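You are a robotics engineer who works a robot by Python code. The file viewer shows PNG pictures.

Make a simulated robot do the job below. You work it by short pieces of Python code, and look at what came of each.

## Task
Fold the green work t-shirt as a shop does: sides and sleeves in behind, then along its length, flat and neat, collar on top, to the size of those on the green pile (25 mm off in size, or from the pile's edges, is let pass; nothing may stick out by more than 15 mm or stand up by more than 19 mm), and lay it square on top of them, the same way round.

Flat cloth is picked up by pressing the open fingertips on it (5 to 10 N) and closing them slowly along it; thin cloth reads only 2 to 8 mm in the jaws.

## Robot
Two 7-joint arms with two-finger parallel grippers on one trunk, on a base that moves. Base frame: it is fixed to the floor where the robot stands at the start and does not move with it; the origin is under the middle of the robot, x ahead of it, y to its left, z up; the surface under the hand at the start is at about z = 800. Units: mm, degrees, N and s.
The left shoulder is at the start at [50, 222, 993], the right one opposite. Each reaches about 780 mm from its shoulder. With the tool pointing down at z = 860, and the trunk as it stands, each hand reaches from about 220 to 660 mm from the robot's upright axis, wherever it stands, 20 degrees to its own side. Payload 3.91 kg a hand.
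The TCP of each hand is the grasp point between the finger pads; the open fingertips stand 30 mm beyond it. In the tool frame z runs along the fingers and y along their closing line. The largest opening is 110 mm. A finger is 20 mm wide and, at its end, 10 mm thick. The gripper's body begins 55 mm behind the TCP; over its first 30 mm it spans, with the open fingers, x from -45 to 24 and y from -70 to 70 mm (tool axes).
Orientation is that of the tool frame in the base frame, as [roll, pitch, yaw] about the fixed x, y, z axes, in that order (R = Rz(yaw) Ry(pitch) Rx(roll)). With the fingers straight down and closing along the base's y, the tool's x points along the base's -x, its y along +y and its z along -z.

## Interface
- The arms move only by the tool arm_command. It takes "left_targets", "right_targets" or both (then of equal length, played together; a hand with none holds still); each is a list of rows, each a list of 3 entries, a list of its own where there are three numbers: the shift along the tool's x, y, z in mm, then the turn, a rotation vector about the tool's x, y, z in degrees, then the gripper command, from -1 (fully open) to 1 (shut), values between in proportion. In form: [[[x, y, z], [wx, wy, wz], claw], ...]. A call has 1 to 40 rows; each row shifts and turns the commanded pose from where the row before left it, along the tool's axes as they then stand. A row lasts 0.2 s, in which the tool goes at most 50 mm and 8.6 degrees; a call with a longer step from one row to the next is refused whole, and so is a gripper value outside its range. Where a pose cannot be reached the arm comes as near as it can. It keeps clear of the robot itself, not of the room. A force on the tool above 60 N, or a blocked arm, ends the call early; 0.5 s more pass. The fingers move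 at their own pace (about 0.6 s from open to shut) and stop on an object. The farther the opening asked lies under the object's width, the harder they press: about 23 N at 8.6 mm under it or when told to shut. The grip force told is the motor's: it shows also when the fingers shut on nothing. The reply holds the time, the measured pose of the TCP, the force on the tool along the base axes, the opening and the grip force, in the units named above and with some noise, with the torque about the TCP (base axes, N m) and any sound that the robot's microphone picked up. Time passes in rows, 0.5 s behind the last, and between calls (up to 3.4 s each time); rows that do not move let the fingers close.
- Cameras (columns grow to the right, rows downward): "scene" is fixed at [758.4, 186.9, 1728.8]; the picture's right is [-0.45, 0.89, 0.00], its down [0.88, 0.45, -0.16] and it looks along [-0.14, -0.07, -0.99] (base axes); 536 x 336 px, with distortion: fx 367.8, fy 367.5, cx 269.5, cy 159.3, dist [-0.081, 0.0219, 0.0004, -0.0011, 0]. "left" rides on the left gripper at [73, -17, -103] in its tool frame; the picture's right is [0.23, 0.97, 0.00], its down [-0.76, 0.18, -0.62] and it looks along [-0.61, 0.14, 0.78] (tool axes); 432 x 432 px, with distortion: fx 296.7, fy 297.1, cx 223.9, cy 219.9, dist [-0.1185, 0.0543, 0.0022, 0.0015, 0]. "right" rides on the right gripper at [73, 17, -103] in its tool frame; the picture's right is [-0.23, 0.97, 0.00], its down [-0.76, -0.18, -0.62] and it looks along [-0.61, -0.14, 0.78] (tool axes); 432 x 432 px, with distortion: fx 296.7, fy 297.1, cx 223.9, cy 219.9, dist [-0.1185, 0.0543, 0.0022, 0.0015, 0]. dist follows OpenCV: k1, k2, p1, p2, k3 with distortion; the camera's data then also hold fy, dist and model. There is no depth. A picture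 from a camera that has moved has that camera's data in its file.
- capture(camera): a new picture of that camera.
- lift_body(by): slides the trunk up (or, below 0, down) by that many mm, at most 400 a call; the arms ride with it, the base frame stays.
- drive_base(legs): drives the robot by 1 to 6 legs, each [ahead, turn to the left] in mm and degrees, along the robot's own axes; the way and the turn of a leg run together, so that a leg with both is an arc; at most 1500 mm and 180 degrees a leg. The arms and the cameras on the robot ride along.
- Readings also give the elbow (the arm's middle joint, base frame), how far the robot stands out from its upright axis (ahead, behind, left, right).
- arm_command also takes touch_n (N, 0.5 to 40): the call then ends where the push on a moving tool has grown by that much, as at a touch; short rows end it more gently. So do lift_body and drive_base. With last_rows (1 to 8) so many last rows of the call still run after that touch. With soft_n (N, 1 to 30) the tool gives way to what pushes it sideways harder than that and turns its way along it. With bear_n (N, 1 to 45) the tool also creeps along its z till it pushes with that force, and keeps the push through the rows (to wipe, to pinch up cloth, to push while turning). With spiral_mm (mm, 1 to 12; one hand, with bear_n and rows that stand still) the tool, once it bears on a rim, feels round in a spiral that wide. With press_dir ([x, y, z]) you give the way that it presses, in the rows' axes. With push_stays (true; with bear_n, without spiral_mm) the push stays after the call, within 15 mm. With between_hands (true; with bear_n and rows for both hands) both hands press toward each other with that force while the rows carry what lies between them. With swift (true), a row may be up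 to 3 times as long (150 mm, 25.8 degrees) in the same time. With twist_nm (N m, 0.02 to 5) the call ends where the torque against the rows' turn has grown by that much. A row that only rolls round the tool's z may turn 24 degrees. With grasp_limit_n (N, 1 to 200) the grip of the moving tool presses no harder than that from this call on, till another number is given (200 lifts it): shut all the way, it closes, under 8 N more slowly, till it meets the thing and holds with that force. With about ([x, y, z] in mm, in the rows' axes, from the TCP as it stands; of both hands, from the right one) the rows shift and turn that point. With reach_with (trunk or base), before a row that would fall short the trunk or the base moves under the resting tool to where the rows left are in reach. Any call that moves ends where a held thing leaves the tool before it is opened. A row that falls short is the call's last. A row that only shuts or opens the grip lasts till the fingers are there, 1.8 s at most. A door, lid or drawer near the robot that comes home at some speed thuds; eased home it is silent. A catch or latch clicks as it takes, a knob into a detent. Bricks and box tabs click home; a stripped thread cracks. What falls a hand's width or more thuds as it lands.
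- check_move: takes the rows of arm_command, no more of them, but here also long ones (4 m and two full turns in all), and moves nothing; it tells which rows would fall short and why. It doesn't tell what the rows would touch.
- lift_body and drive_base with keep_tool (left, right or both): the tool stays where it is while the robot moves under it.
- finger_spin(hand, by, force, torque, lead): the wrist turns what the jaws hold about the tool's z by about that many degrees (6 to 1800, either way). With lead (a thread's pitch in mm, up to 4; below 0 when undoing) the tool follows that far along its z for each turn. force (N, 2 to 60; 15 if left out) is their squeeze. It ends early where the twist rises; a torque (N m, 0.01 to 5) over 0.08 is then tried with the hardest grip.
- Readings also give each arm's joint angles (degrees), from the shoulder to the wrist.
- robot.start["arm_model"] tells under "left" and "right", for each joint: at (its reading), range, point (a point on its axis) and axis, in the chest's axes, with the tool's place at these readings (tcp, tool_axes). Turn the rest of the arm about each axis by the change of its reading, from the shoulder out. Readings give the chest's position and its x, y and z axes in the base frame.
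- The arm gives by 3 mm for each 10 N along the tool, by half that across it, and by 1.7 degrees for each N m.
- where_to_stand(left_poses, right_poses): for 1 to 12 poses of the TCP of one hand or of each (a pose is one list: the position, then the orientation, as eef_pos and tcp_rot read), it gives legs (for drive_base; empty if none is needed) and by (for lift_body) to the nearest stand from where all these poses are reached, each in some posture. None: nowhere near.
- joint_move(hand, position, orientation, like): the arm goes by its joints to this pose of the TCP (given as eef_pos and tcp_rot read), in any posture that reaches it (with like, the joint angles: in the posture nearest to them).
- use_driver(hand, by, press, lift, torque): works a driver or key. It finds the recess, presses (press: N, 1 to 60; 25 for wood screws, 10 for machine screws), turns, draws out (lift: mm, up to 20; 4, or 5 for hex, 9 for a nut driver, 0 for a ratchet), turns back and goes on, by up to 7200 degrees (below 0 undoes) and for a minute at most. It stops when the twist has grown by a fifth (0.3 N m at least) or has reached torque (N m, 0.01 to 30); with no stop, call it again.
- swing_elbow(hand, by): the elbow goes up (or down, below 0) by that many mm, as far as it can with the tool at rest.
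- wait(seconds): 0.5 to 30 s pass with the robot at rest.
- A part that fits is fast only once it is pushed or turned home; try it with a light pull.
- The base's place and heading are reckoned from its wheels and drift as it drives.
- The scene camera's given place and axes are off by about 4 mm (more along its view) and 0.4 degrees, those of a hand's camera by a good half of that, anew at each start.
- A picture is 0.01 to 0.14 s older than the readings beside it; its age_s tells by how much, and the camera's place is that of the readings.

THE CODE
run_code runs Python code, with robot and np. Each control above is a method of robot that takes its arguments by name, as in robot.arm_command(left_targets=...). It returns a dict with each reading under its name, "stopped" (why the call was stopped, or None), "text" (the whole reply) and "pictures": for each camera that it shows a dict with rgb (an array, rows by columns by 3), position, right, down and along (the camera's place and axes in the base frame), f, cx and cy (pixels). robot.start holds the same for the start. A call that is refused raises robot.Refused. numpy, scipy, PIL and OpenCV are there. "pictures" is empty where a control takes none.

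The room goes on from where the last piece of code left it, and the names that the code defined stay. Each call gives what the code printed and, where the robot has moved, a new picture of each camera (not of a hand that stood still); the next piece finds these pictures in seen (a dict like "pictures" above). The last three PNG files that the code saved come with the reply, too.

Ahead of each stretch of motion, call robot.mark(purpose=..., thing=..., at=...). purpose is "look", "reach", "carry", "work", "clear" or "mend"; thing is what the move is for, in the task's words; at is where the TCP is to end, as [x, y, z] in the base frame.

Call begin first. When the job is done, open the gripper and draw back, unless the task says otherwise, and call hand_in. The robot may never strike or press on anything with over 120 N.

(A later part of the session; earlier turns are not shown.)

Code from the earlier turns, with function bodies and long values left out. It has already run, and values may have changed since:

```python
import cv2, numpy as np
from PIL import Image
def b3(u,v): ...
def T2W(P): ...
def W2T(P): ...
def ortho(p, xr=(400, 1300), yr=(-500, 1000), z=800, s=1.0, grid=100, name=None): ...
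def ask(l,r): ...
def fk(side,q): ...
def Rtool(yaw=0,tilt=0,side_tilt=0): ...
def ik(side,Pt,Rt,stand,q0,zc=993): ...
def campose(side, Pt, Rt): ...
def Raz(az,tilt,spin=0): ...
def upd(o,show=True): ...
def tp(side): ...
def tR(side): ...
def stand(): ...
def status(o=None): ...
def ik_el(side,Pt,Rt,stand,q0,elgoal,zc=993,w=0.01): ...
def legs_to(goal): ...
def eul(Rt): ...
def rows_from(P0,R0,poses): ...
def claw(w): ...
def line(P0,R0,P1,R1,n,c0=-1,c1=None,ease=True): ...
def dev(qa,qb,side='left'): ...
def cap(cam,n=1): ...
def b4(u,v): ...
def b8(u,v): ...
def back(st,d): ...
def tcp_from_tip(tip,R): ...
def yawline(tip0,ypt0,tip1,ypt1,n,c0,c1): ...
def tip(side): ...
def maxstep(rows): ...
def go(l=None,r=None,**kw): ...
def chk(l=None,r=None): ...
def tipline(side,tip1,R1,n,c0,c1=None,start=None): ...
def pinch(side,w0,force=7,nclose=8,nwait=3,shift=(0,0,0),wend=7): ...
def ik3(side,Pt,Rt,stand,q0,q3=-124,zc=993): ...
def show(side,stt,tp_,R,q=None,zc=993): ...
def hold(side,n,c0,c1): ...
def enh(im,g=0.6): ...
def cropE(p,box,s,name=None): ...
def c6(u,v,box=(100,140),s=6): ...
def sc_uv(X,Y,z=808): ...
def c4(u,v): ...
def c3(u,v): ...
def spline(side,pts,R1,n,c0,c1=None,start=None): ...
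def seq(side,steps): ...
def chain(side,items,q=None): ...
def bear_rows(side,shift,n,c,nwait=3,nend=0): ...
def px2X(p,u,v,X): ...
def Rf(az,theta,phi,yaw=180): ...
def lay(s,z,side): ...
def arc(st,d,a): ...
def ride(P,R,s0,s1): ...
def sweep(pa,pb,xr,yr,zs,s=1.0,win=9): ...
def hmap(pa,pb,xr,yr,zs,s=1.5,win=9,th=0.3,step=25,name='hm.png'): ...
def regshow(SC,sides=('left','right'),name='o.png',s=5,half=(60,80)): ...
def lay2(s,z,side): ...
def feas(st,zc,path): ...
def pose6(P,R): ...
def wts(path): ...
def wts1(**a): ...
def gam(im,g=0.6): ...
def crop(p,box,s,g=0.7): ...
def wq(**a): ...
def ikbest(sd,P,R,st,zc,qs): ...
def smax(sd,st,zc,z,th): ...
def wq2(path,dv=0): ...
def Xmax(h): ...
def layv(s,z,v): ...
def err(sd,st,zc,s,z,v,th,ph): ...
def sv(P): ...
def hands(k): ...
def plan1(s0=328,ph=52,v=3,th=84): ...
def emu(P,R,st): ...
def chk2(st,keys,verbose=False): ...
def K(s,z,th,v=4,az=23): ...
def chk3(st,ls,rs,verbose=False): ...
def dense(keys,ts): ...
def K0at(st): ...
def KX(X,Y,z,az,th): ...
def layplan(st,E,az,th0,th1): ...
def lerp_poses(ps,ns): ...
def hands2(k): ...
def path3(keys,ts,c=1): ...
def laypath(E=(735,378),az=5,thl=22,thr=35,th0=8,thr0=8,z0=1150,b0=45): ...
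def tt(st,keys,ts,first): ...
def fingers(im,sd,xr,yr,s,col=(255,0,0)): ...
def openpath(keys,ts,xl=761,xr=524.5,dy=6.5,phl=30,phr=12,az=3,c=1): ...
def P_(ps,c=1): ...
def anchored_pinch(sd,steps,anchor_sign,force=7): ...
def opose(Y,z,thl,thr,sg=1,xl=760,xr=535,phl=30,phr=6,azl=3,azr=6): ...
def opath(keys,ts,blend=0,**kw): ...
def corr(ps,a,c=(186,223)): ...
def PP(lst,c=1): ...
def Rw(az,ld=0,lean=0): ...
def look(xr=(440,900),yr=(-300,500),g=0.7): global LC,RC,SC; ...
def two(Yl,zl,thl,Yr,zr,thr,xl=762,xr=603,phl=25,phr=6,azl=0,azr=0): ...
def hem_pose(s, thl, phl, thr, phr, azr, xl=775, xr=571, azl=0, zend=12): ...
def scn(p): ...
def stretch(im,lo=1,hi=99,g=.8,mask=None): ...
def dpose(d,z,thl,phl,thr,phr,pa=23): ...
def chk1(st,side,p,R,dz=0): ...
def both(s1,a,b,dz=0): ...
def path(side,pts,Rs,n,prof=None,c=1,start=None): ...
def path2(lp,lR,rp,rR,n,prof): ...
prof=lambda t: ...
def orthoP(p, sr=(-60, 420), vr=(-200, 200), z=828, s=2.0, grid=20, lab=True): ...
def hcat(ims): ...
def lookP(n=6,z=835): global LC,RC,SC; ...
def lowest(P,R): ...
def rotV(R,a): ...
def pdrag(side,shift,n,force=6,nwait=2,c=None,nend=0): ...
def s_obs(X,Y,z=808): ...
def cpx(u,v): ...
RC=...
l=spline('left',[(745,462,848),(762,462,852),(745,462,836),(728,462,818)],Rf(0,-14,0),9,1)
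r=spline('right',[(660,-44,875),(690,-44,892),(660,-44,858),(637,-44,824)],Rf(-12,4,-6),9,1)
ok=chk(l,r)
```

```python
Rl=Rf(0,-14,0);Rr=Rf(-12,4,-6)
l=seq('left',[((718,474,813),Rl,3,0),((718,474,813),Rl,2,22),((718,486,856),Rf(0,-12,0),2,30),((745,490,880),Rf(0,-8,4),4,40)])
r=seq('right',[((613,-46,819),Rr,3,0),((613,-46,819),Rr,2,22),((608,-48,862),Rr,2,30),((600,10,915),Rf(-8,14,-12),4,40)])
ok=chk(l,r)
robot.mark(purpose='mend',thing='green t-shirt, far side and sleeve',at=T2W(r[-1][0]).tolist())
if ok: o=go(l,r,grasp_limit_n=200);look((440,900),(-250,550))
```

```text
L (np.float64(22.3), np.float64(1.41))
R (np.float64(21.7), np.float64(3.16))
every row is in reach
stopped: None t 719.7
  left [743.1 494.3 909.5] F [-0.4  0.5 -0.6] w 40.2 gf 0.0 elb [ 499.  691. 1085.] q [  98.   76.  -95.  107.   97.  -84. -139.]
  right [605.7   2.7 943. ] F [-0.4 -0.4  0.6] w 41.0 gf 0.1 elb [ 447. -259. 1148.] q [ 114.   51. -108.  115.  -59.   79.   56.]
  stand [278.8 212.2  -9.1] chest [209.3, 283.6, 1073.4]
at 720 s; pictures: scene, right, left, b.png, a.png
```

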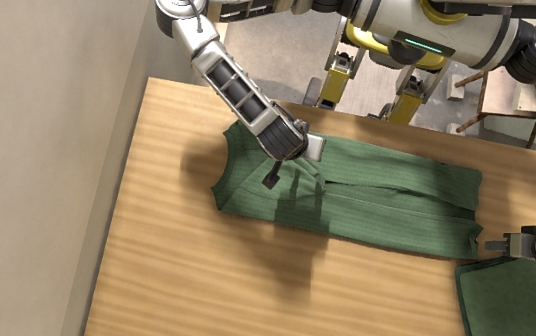

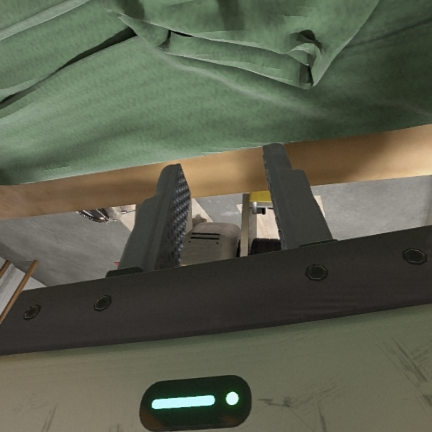

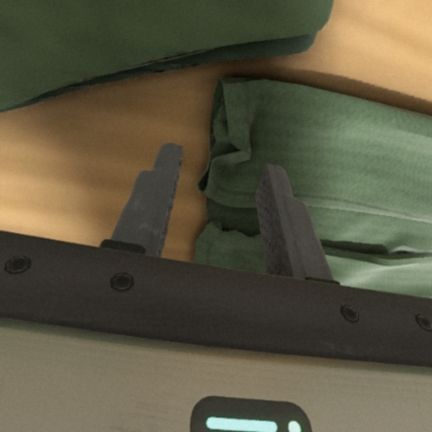

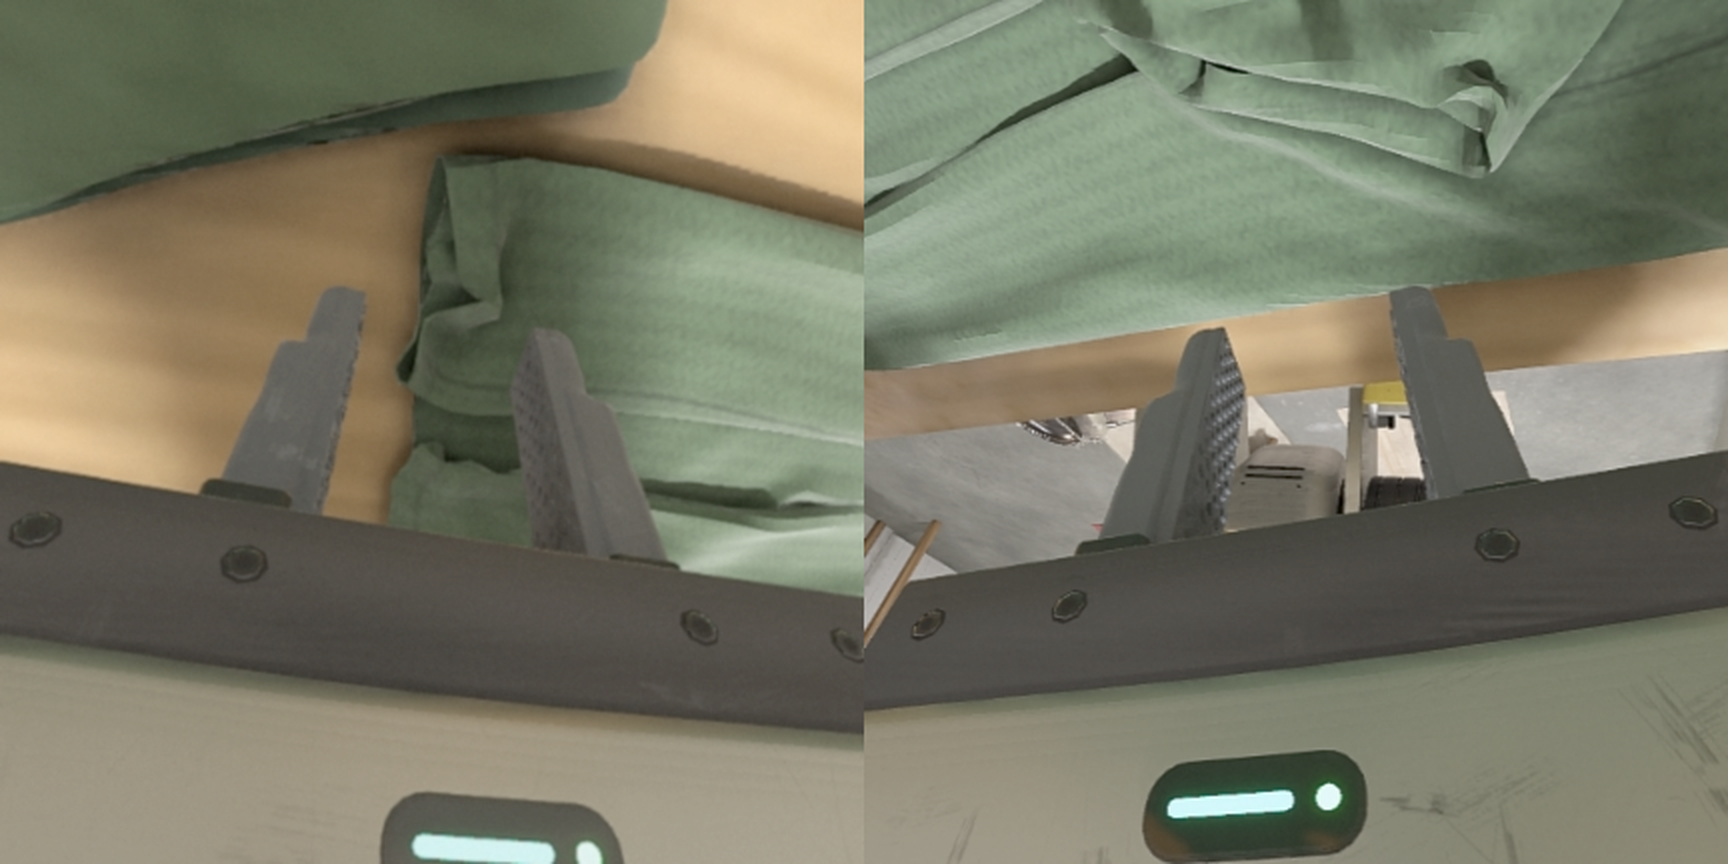

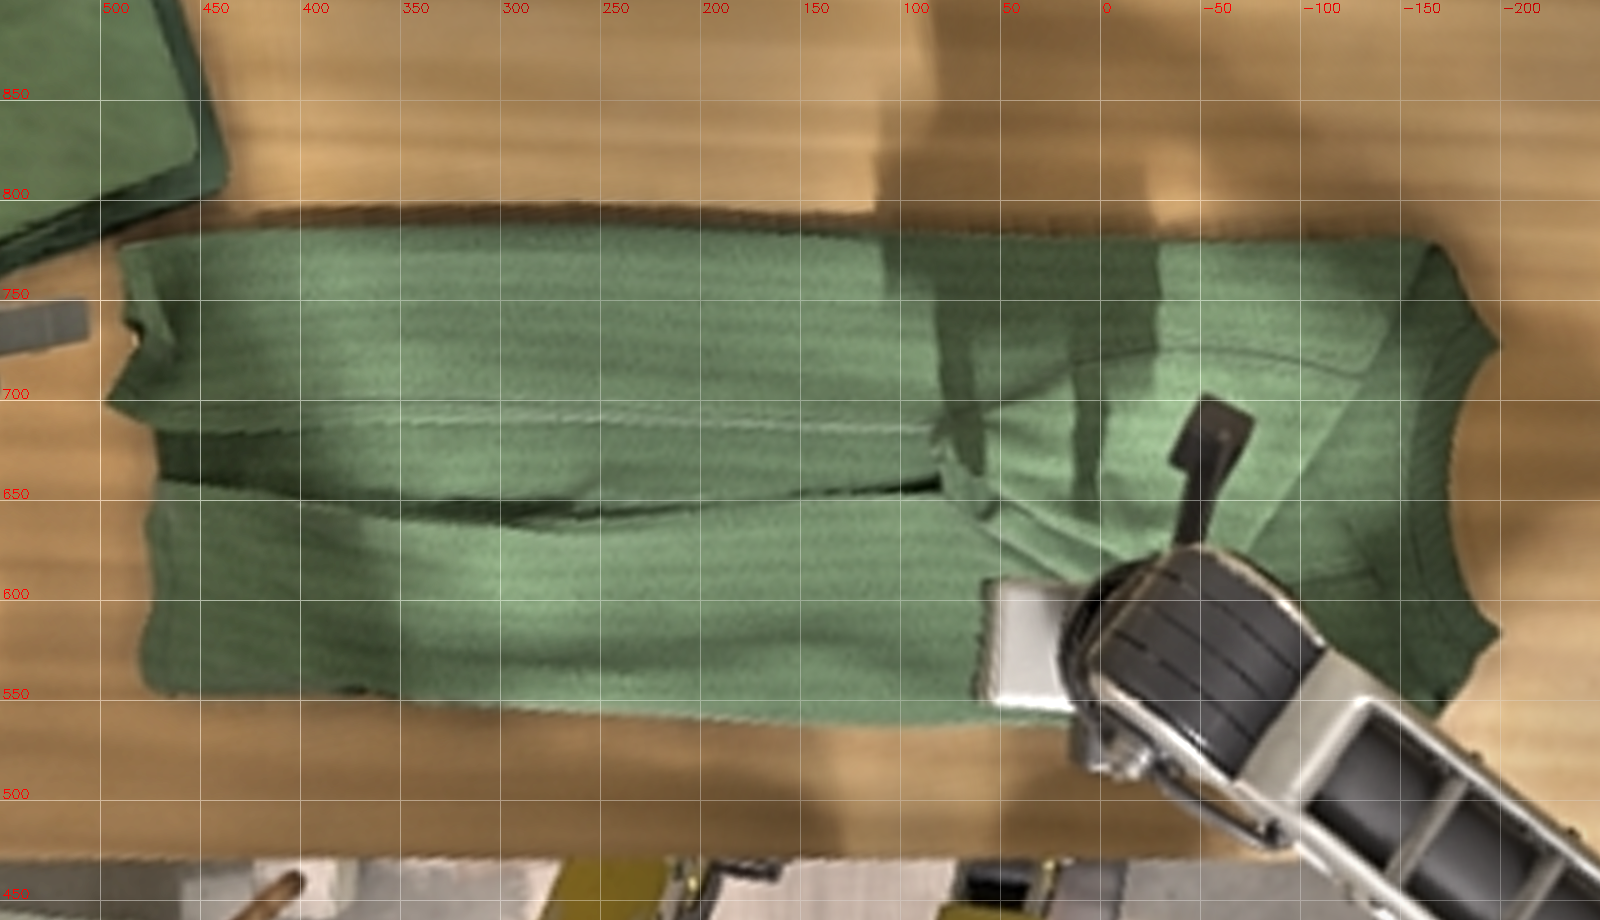

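```python
ims=[enh(ortho(RC,(540,700),(-100,100),z=z,s=4,grid=20),.7) for z in (812,824)]
Image.fromarray(np.hstack(ims)).save('c.png')
Image.fromarray(enh(RC['rgb'],.7)[0:130,190:400]).resize((1260,780),Image.LANCZOS).save('d.png')
print(W2T(RC['position']).round())
```

```text
[ 692.  -45. 1022.]
at 720 s; pictures: c.png, d.png
```

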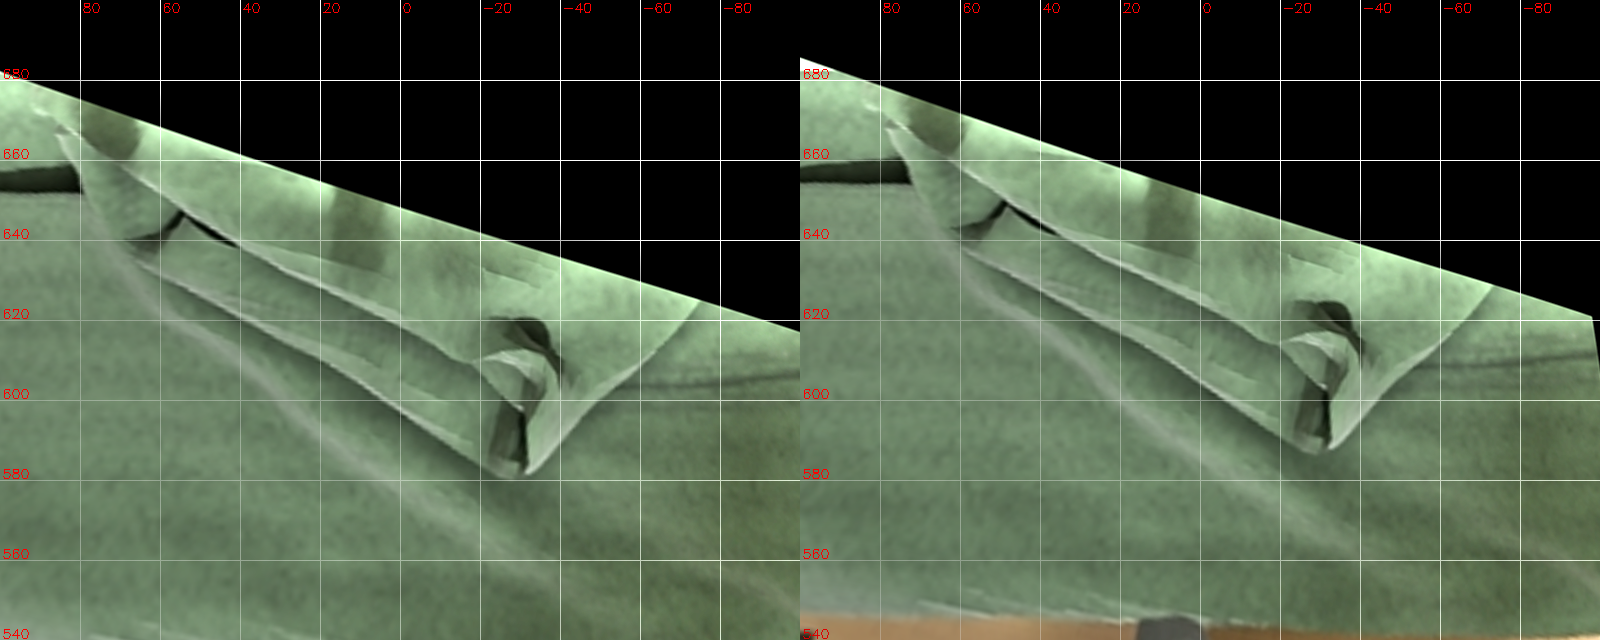

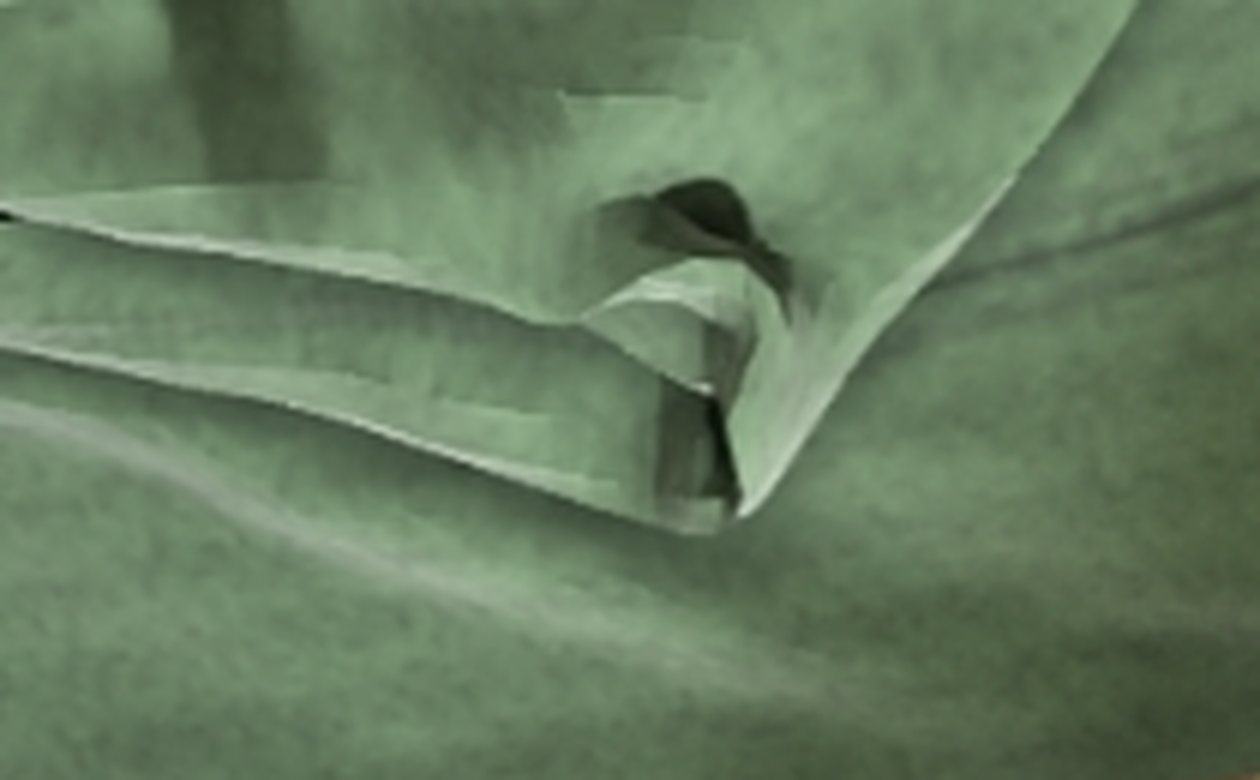

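```python
Rr=Rf(-6,0,-8)
r=seq('right',[((596,-32,850),Rr,4,34)])
ok=chk(None,r);RC0=RC
robot.mark(purpose='mend',thing='green t-shirt, far sleeve',at=T2W(r[-1][0]).tolist())
if ok: o=go(None,r);RC=cap('right',3)
Z,C=hmap(RC,RC0,(550,650),(-80,30),np.arange(800,845,1.0),s=4.6,win=25,step=10,name='hm.png')
```

```text
R (np.float64(18.3), np.float64(3.53))
every row is in reach
stopped: None t 720.9
  left [743.2 494.3 909.6] F [-0.3  0.4 -0.6] w 40.2 gf 0.1 elb [ 499.  691. 1085.] q [  98.   76.  -95.  107.   97.  -84. -140.]
  right [599.9 -33.1 879.4] F [ 1.1 -0.3  1.7] w 33.9 gf 0.1 elb [ 453. -257. 1138.] q [ 111.   50. -116.  119.  -76.   79.   61.]
  stand [278.8 212.2  -9.1] chest [209.3, 283.6, 1073.4]
at 721 s; pictures: scene, right, hm.png
```

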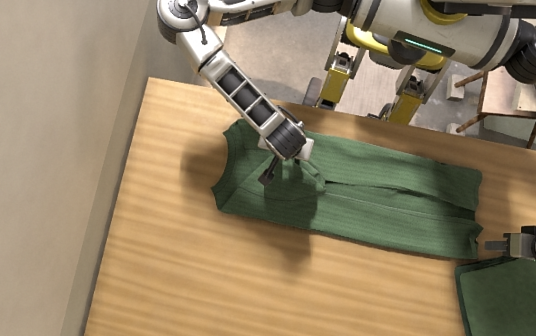

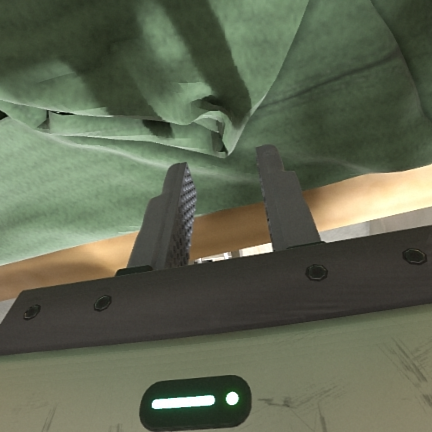

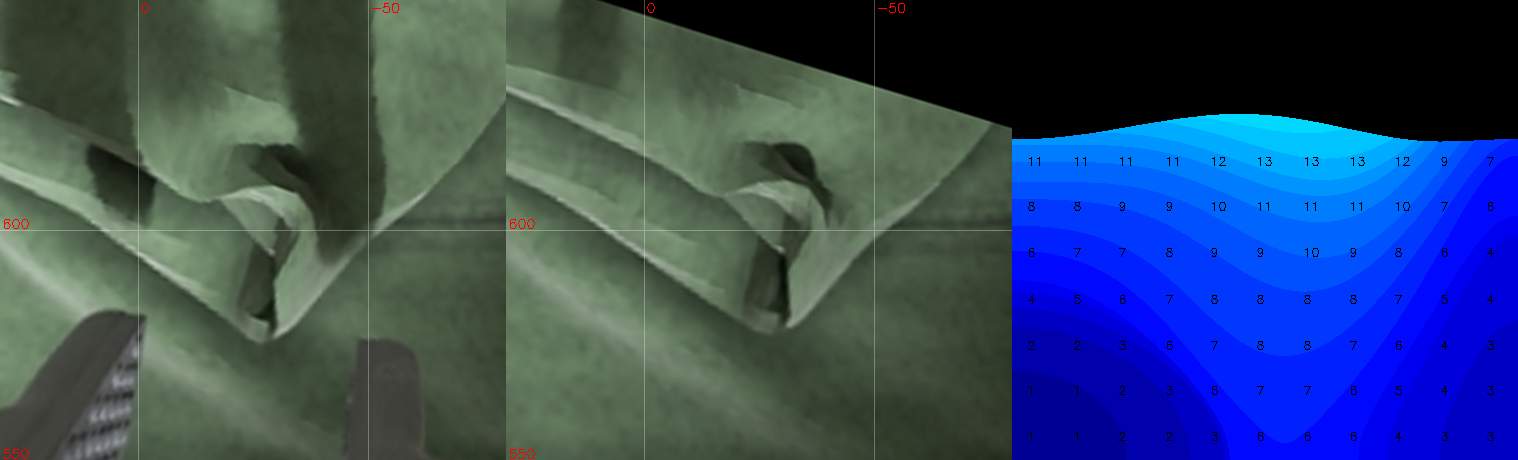

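```python
LC=cap('left',3)
ims=[enh(ortho(LC,(660,830),(410,560),z=z,s=5,grid=10),.7) for z in (801,812)]
Image.fromarray(np.hstack(ims)).save('c.png')
```

```text
at 721 s; pictures: c.png
```

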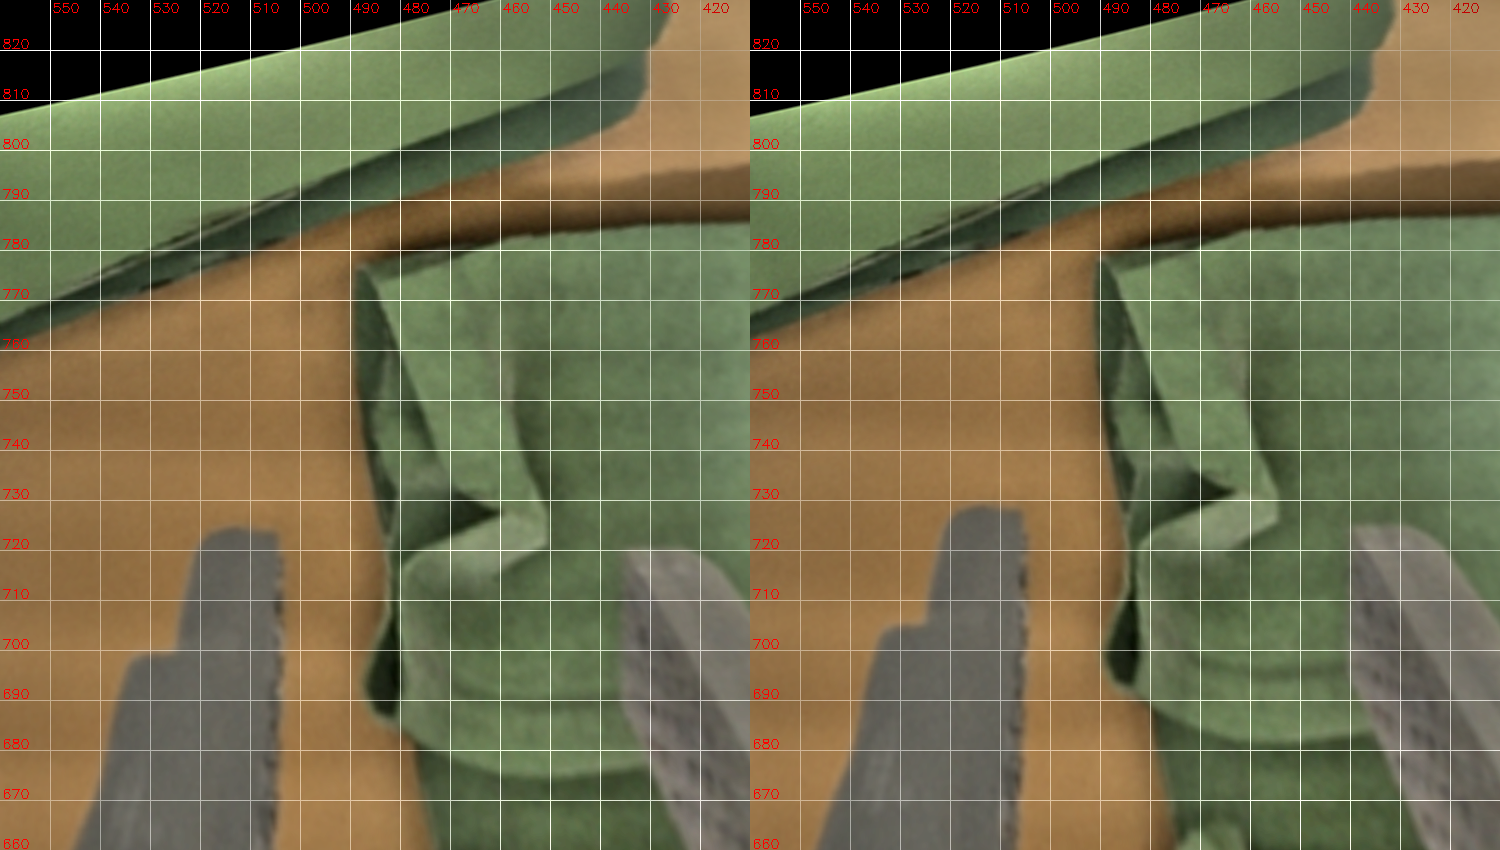

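```python
Rl=Rf(0,-5,6);Rr=Rf(-6,0,-6)
l=seq('left',[((758,475,830),Rl,3,46),((758,474,809),Rl,2,46),((758,474,809),Rl,1,46)])
r=seq('right',[((594,-30,825),Rr,2,34),((594,-30,808),Rr,2,34),((594,-30,808),Rr,1,34)]);r+=[(r[-1][0],Rr,1)]
ok=chk(l,r)
robot.mark(purpose='mend',thing='green t-shirt, far hem corner and sleeve',at=T2W(l[-1][0]).tolist())
if ok:
    o=go(l,r);pinch('left',46,force=7,nclose=7,nwait=3,shift=(0,-10,0),wend=6)
    LC=cap('left',2);RC=cap('right',2);Image.fromarray(np.hstack([gam(LC['rgb'],.7),gam(RC['rgb'],.7)])).resize((1728,864),Image.LANCZOS).save('b.png')
```

```text
L (np.float64(18.0), np.float64(1.32))
R (np.float64(12.4), np.float64(1.01))
every row is in reach
stopped: None t 727.3
  left [755.3 476.7 838.9] F [ 1.1  0.6 -1.6] w 47.2 gf 0.0 elb [ 519.  680. 1070.] q [  90.   72.  -99.  107.   86.  -74. -135.]
  right [596.6 -29.7 838. ] F [-1.7 -0.2  0.4] w 3.9 gf 3.5 elb [ 462. -255. 1126.] q [ 107.   48. -120.  120.  -83.   73.   64.]
  stand [278.8 212.2  -9.1] chest [209.3, 283.6, 1073.2]
stopped: None t 734.7
  left [755.7 466.6 833.8] F [1.5 2.5 6.5] w 8.2 gf 4.7 elb [ 526.  676. 1068.] q [  89.   70.  -98.  108.   85.  -73. -133.]
  right [596.4 -29.8 838.1] F [-1.6  0.   0. ] w 3.9 gf 3.0 elb [ 462. -255. 1125.] q [ 107.   48. -120.  120.  -83.   73.   64.]
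  stand [278.8 212.2  -9.1] chest [208.9, 283.3, 1073.2]
[759.  463.9 804.1]
at 735 s; pictures: scene, right, left, b.png
```

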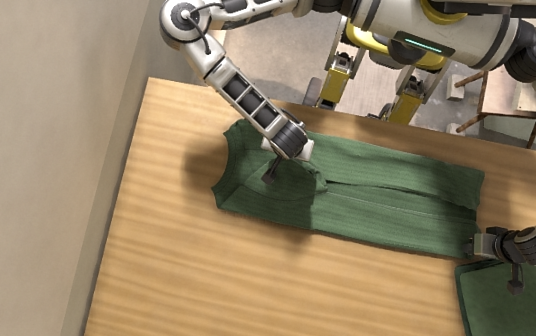

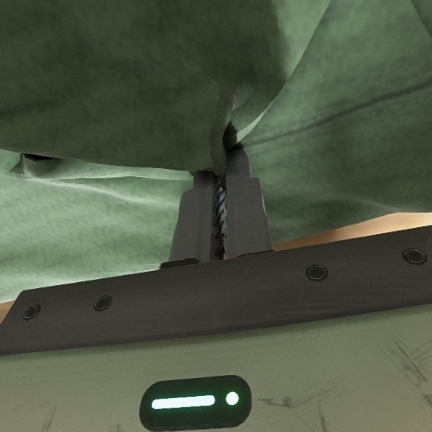

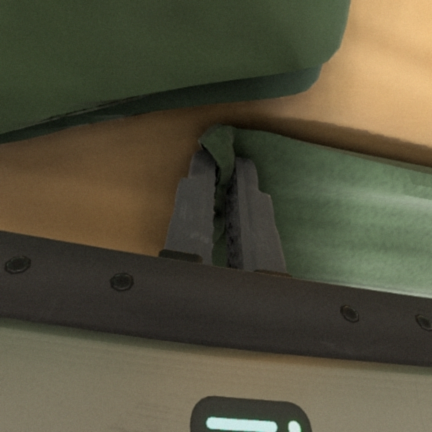

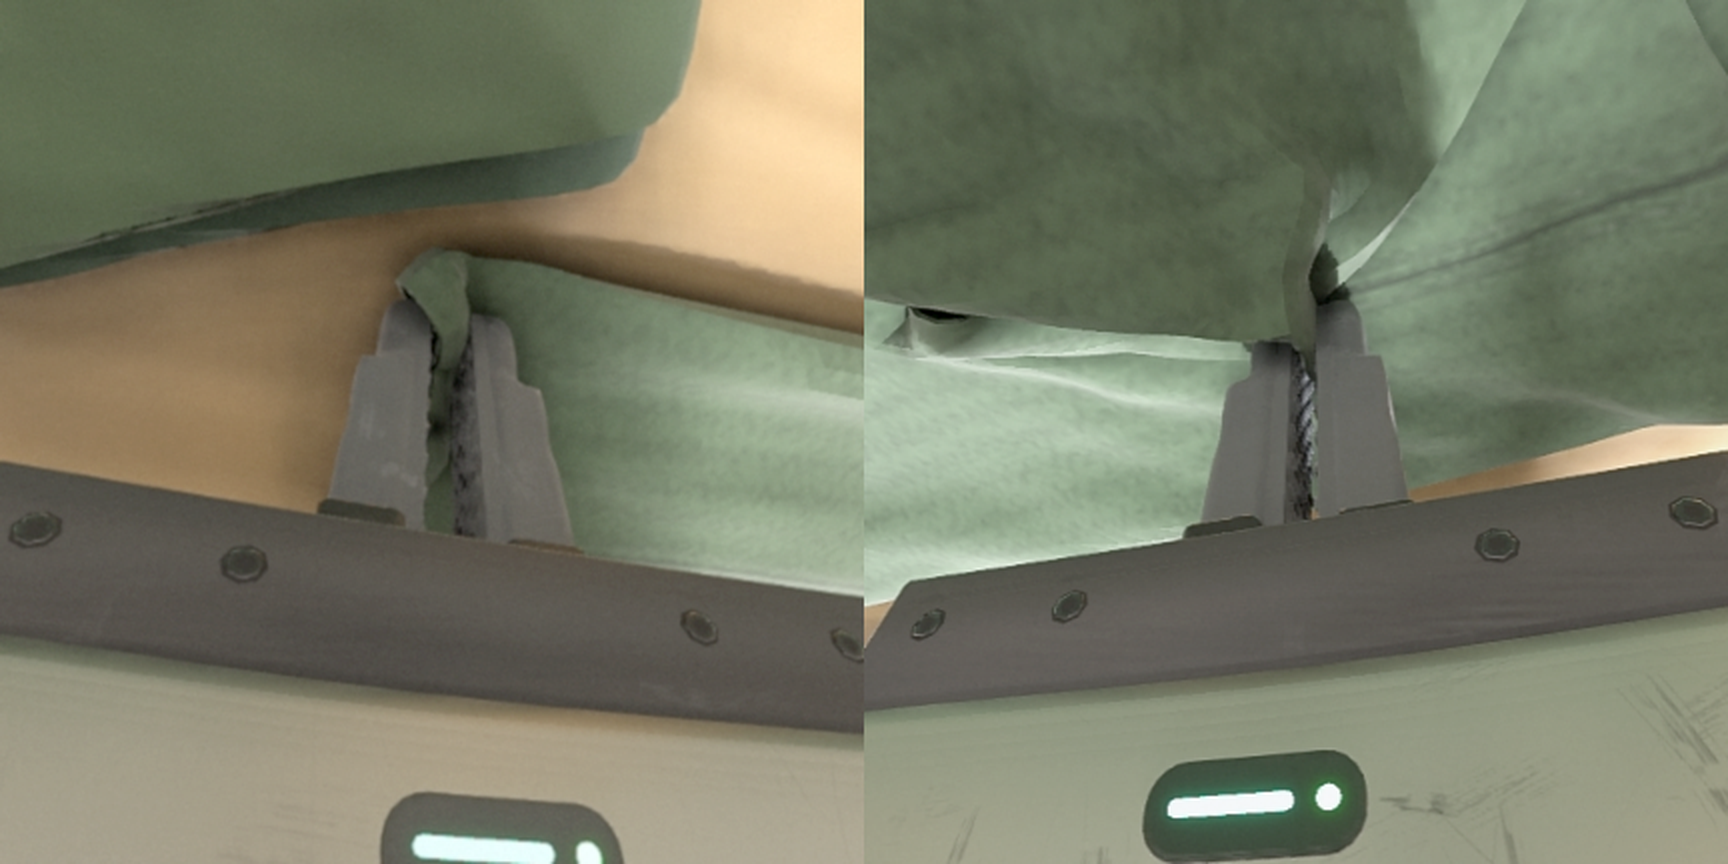

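```python
Rl=tR('left')
r=spline('right',[(620,-31,850),(700,-33,920),(785,-35,980),(850,-35,964)],Rf(0,4,12),14,1)
l=seq('left',[((762,462,812),Rl,2,0),((762,462,812),Rl,12,0)])
ok=chk(l,r)
robot.mark(purpose='mend',thing='green t-shirt, far side and sleeve',at=T2W(r[-1][0]).tolist())
if ok: o=go(l,r,grasp_limit_n=30);print(o['text'][-700:]);look((440,1000),(-250,550))
```

```text
L (np.float64(4.3), np.float64(0.0))
R (np.float64(29.7), np.float64(1.64))
every row is in reach
stopped: None t 738.0
  left [757.8 464.9 837.3] F [ 1.6 -0.7 -0.5] w 7.4 gf 3.3 elb [ 527.  676. 1068.] q [  89.   70.  -98.  107.   86.  -74. -133.]
  right [843.6 -37.  992.5] F [-0.6  0.4  0.6] w 3.9 gf 3.4 elb [ 538. -162. 1159.] q [ 109.   25. -105.   63.  -74.   80.   27.]
  stand [278.8 212.2  -9.1] chest [209.2, 283.4, 1072.7]
.0, 1068.0]
right_eef_pos: [820.4, 199.8, 992.5]
right_tcp_rot: [-175.9, -12.2, 15.5]
right_wrist_force: [-0.7, 0.2, 0.6]
right_moment: [0.04, 0.02, -0.05]
right_width: 3.9
right_finger_force: 3.4
right_joint angles: [109.2, 25.0, -104.8, 62.6, -73.6, 79.7, 27.1]
right_elbow: [562.0, -5.0, 1159.0]
left joints allow a turn about the tool's z of: [40.0, -300.0]
right joints allow a turn about the tool's z of: [150.0, -200.0]
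trunk travel left (down, up): [-316.0, 167.0]
robot x, y, heading: [208.5, 281.6, 7.1]
stands out: [670.0, 290.0, 560.0, 400.0]
chest position: [209.2, 283.4, 1072.7]
chest axes: [[0.9923, 0.1236, 0.0002], [-0.1236, 0.9923, 0.0002], [-0.0002, -0.0002, 1.0]]
stops so far: 2
at 738 s; pictures: scene, right, left, b.png, a.png
```

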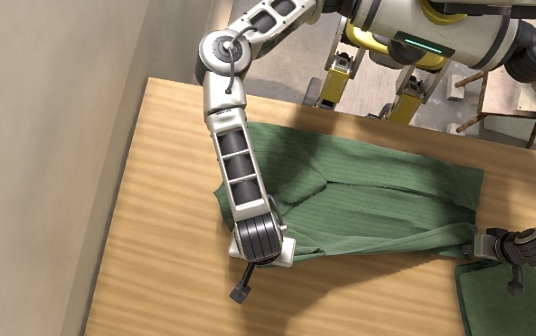

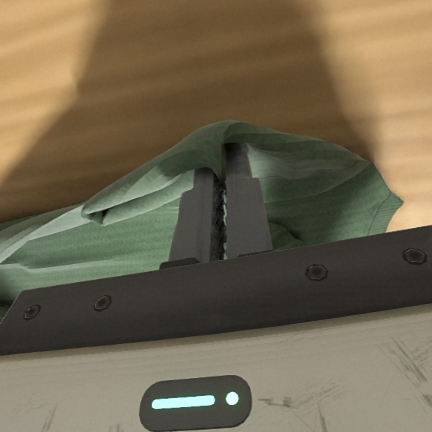

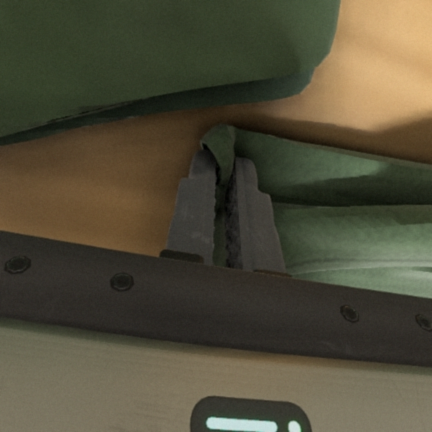

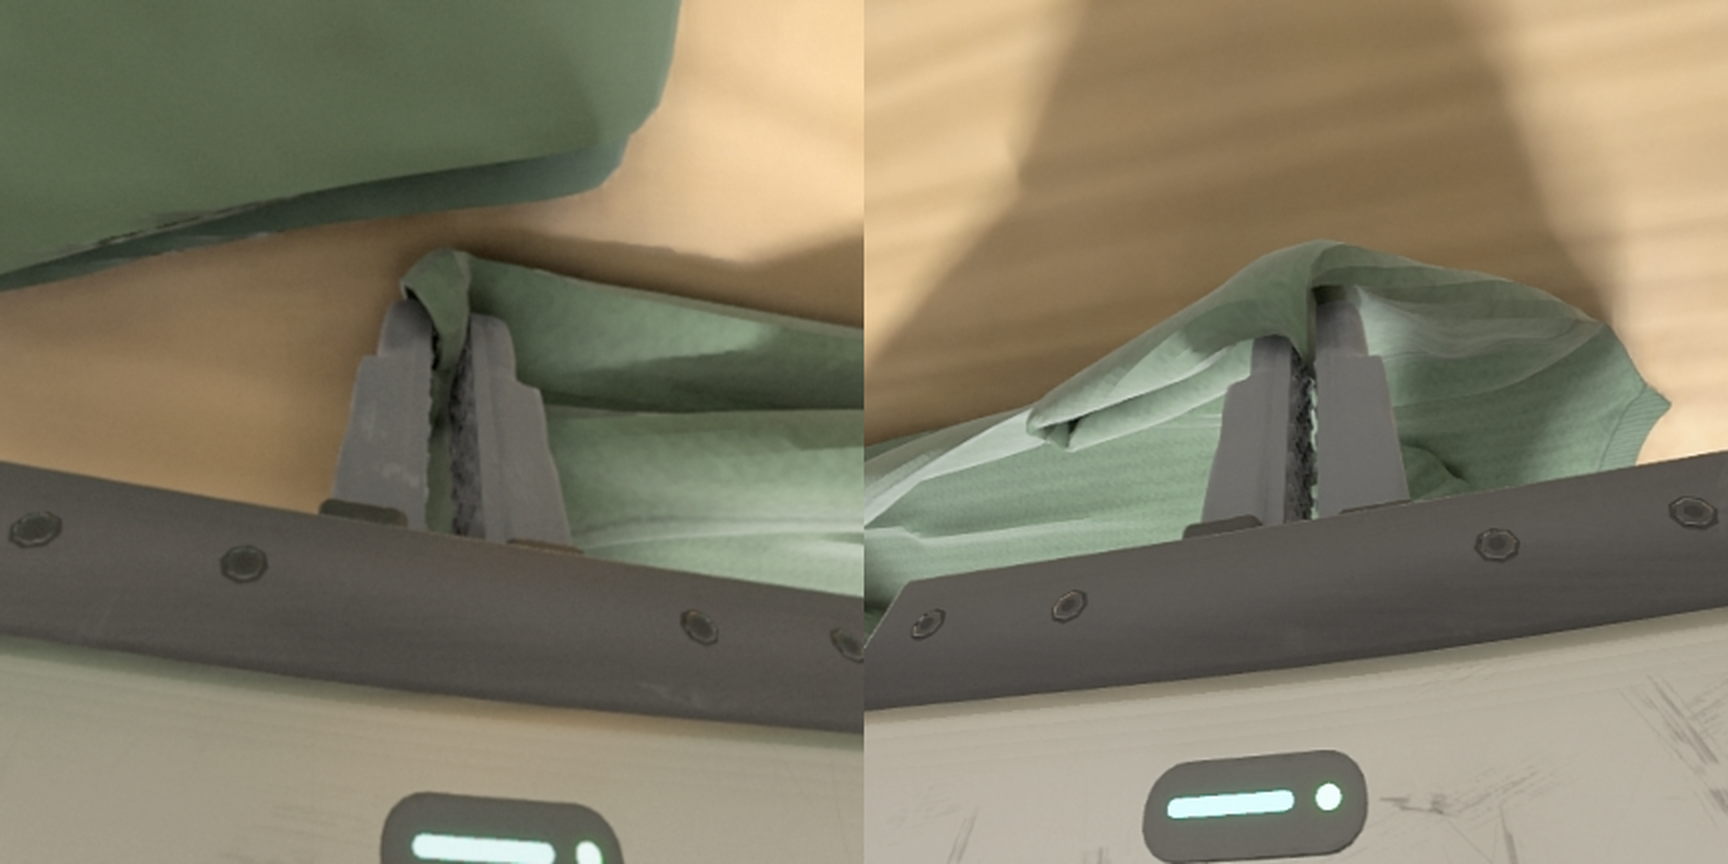

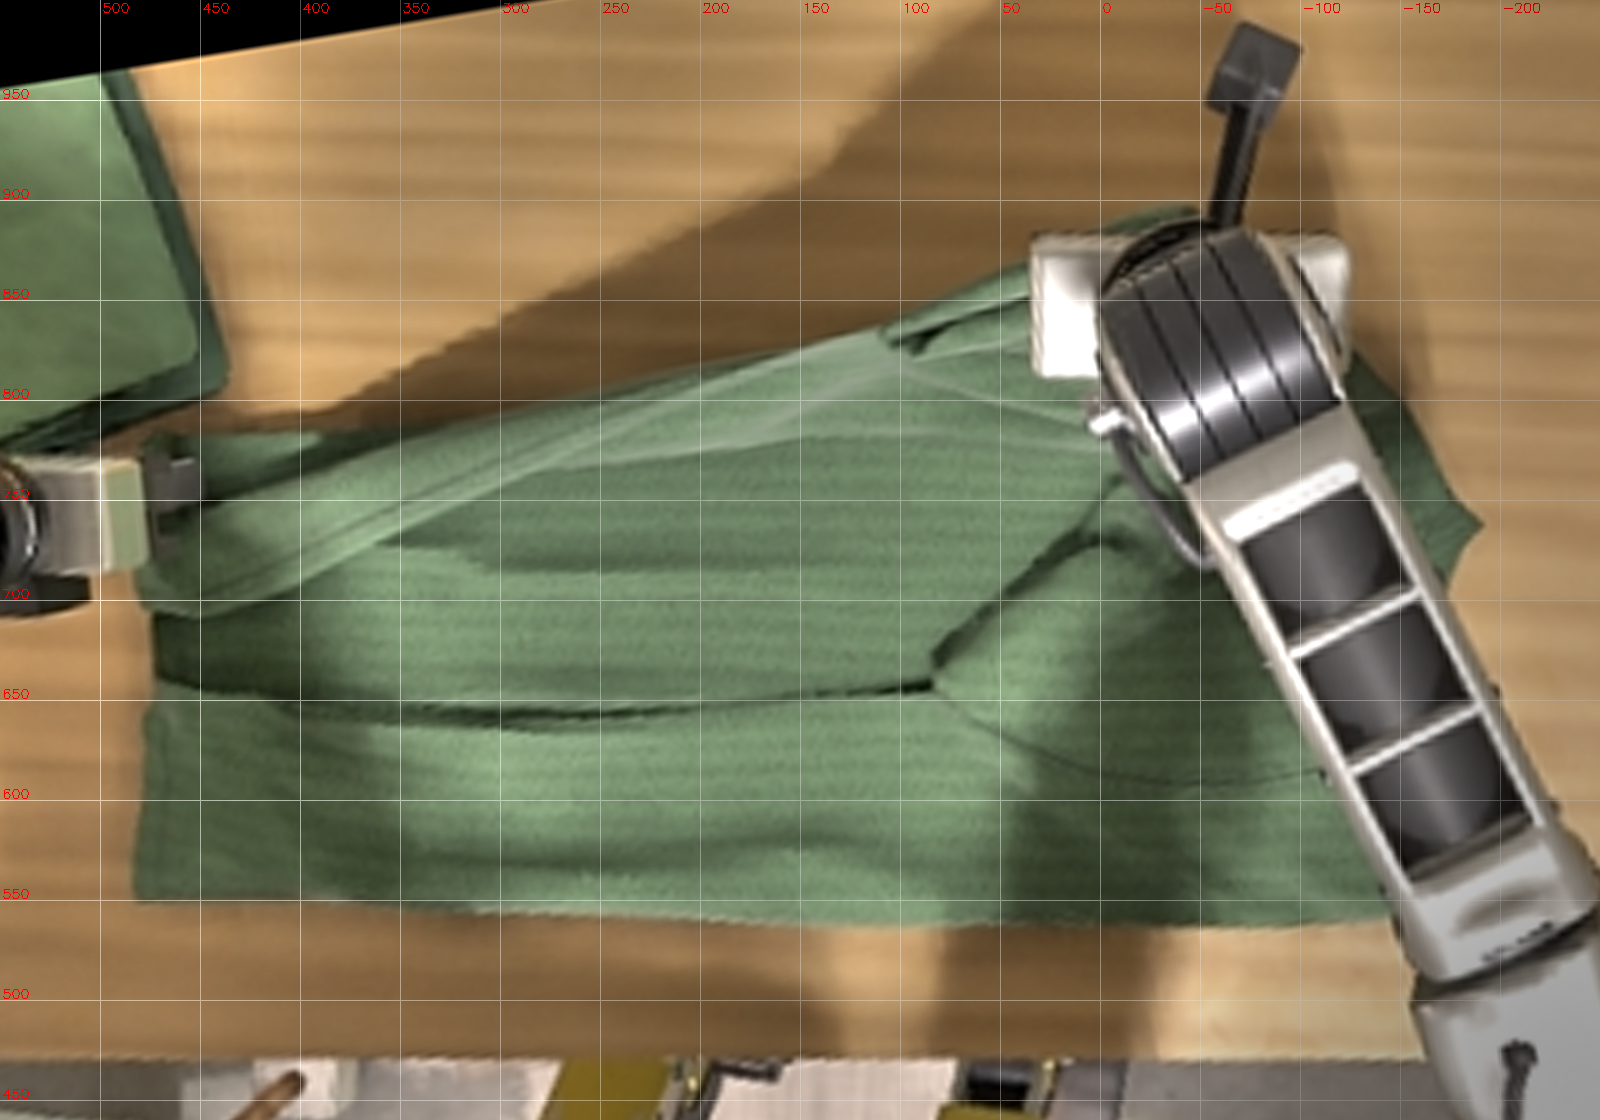

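```python
r=spline('right',[(800,-33,975),(735,-31,918),(672,-29,858),(626,-27,820)],Rf(-6,0,-6),14,1)
ok=chk(None,r)
robot.mark(purpose='mend',thing='green t-shirt, far side and sleeve',at=T2W(r[-1][0]).tolist())
if ok: o=go(None,r,grasp_limit_n=200);print(o['text'][:200]);look((440,900),(-250,550))
```

```text
R (np.float64(26.0), np.float64(1.66))
every row is in reach
stopped: None t 742.9
  left [757.9 465.  837.1] F [ 1.9 -0.4 -0.9] w 7.4 gf 3.1 elb [ 527.  676. 1069.] q [  89.   70.  -98.  107.   86.  -74. -133.]
  right [629.1 -27.1 851.1] F [-0.4 -0.9  2.6] w 3.9 gf 3.0 elb [ 477. -243. 1129.] q [ 107.   45. -117.  113.  -79.   75.   60.]
  stand [278.8 212.2  -9.1] chest [209.3, 283.6, 1073.5]
time_s: 742.9
left_eef_pos: [598.1, 658.0, 837.1]
left_tcp_rot: [175.0, -6.2, 16.4]
left_wrist_force: [1.9, 0.1, -0.9]
left_moment: [-0.03, 0.26, -0.09]
left_width: 7.4
left_finger_force: 3.1
left_joi
at 743 s; pictures: scene, right, b.png, a.png
```

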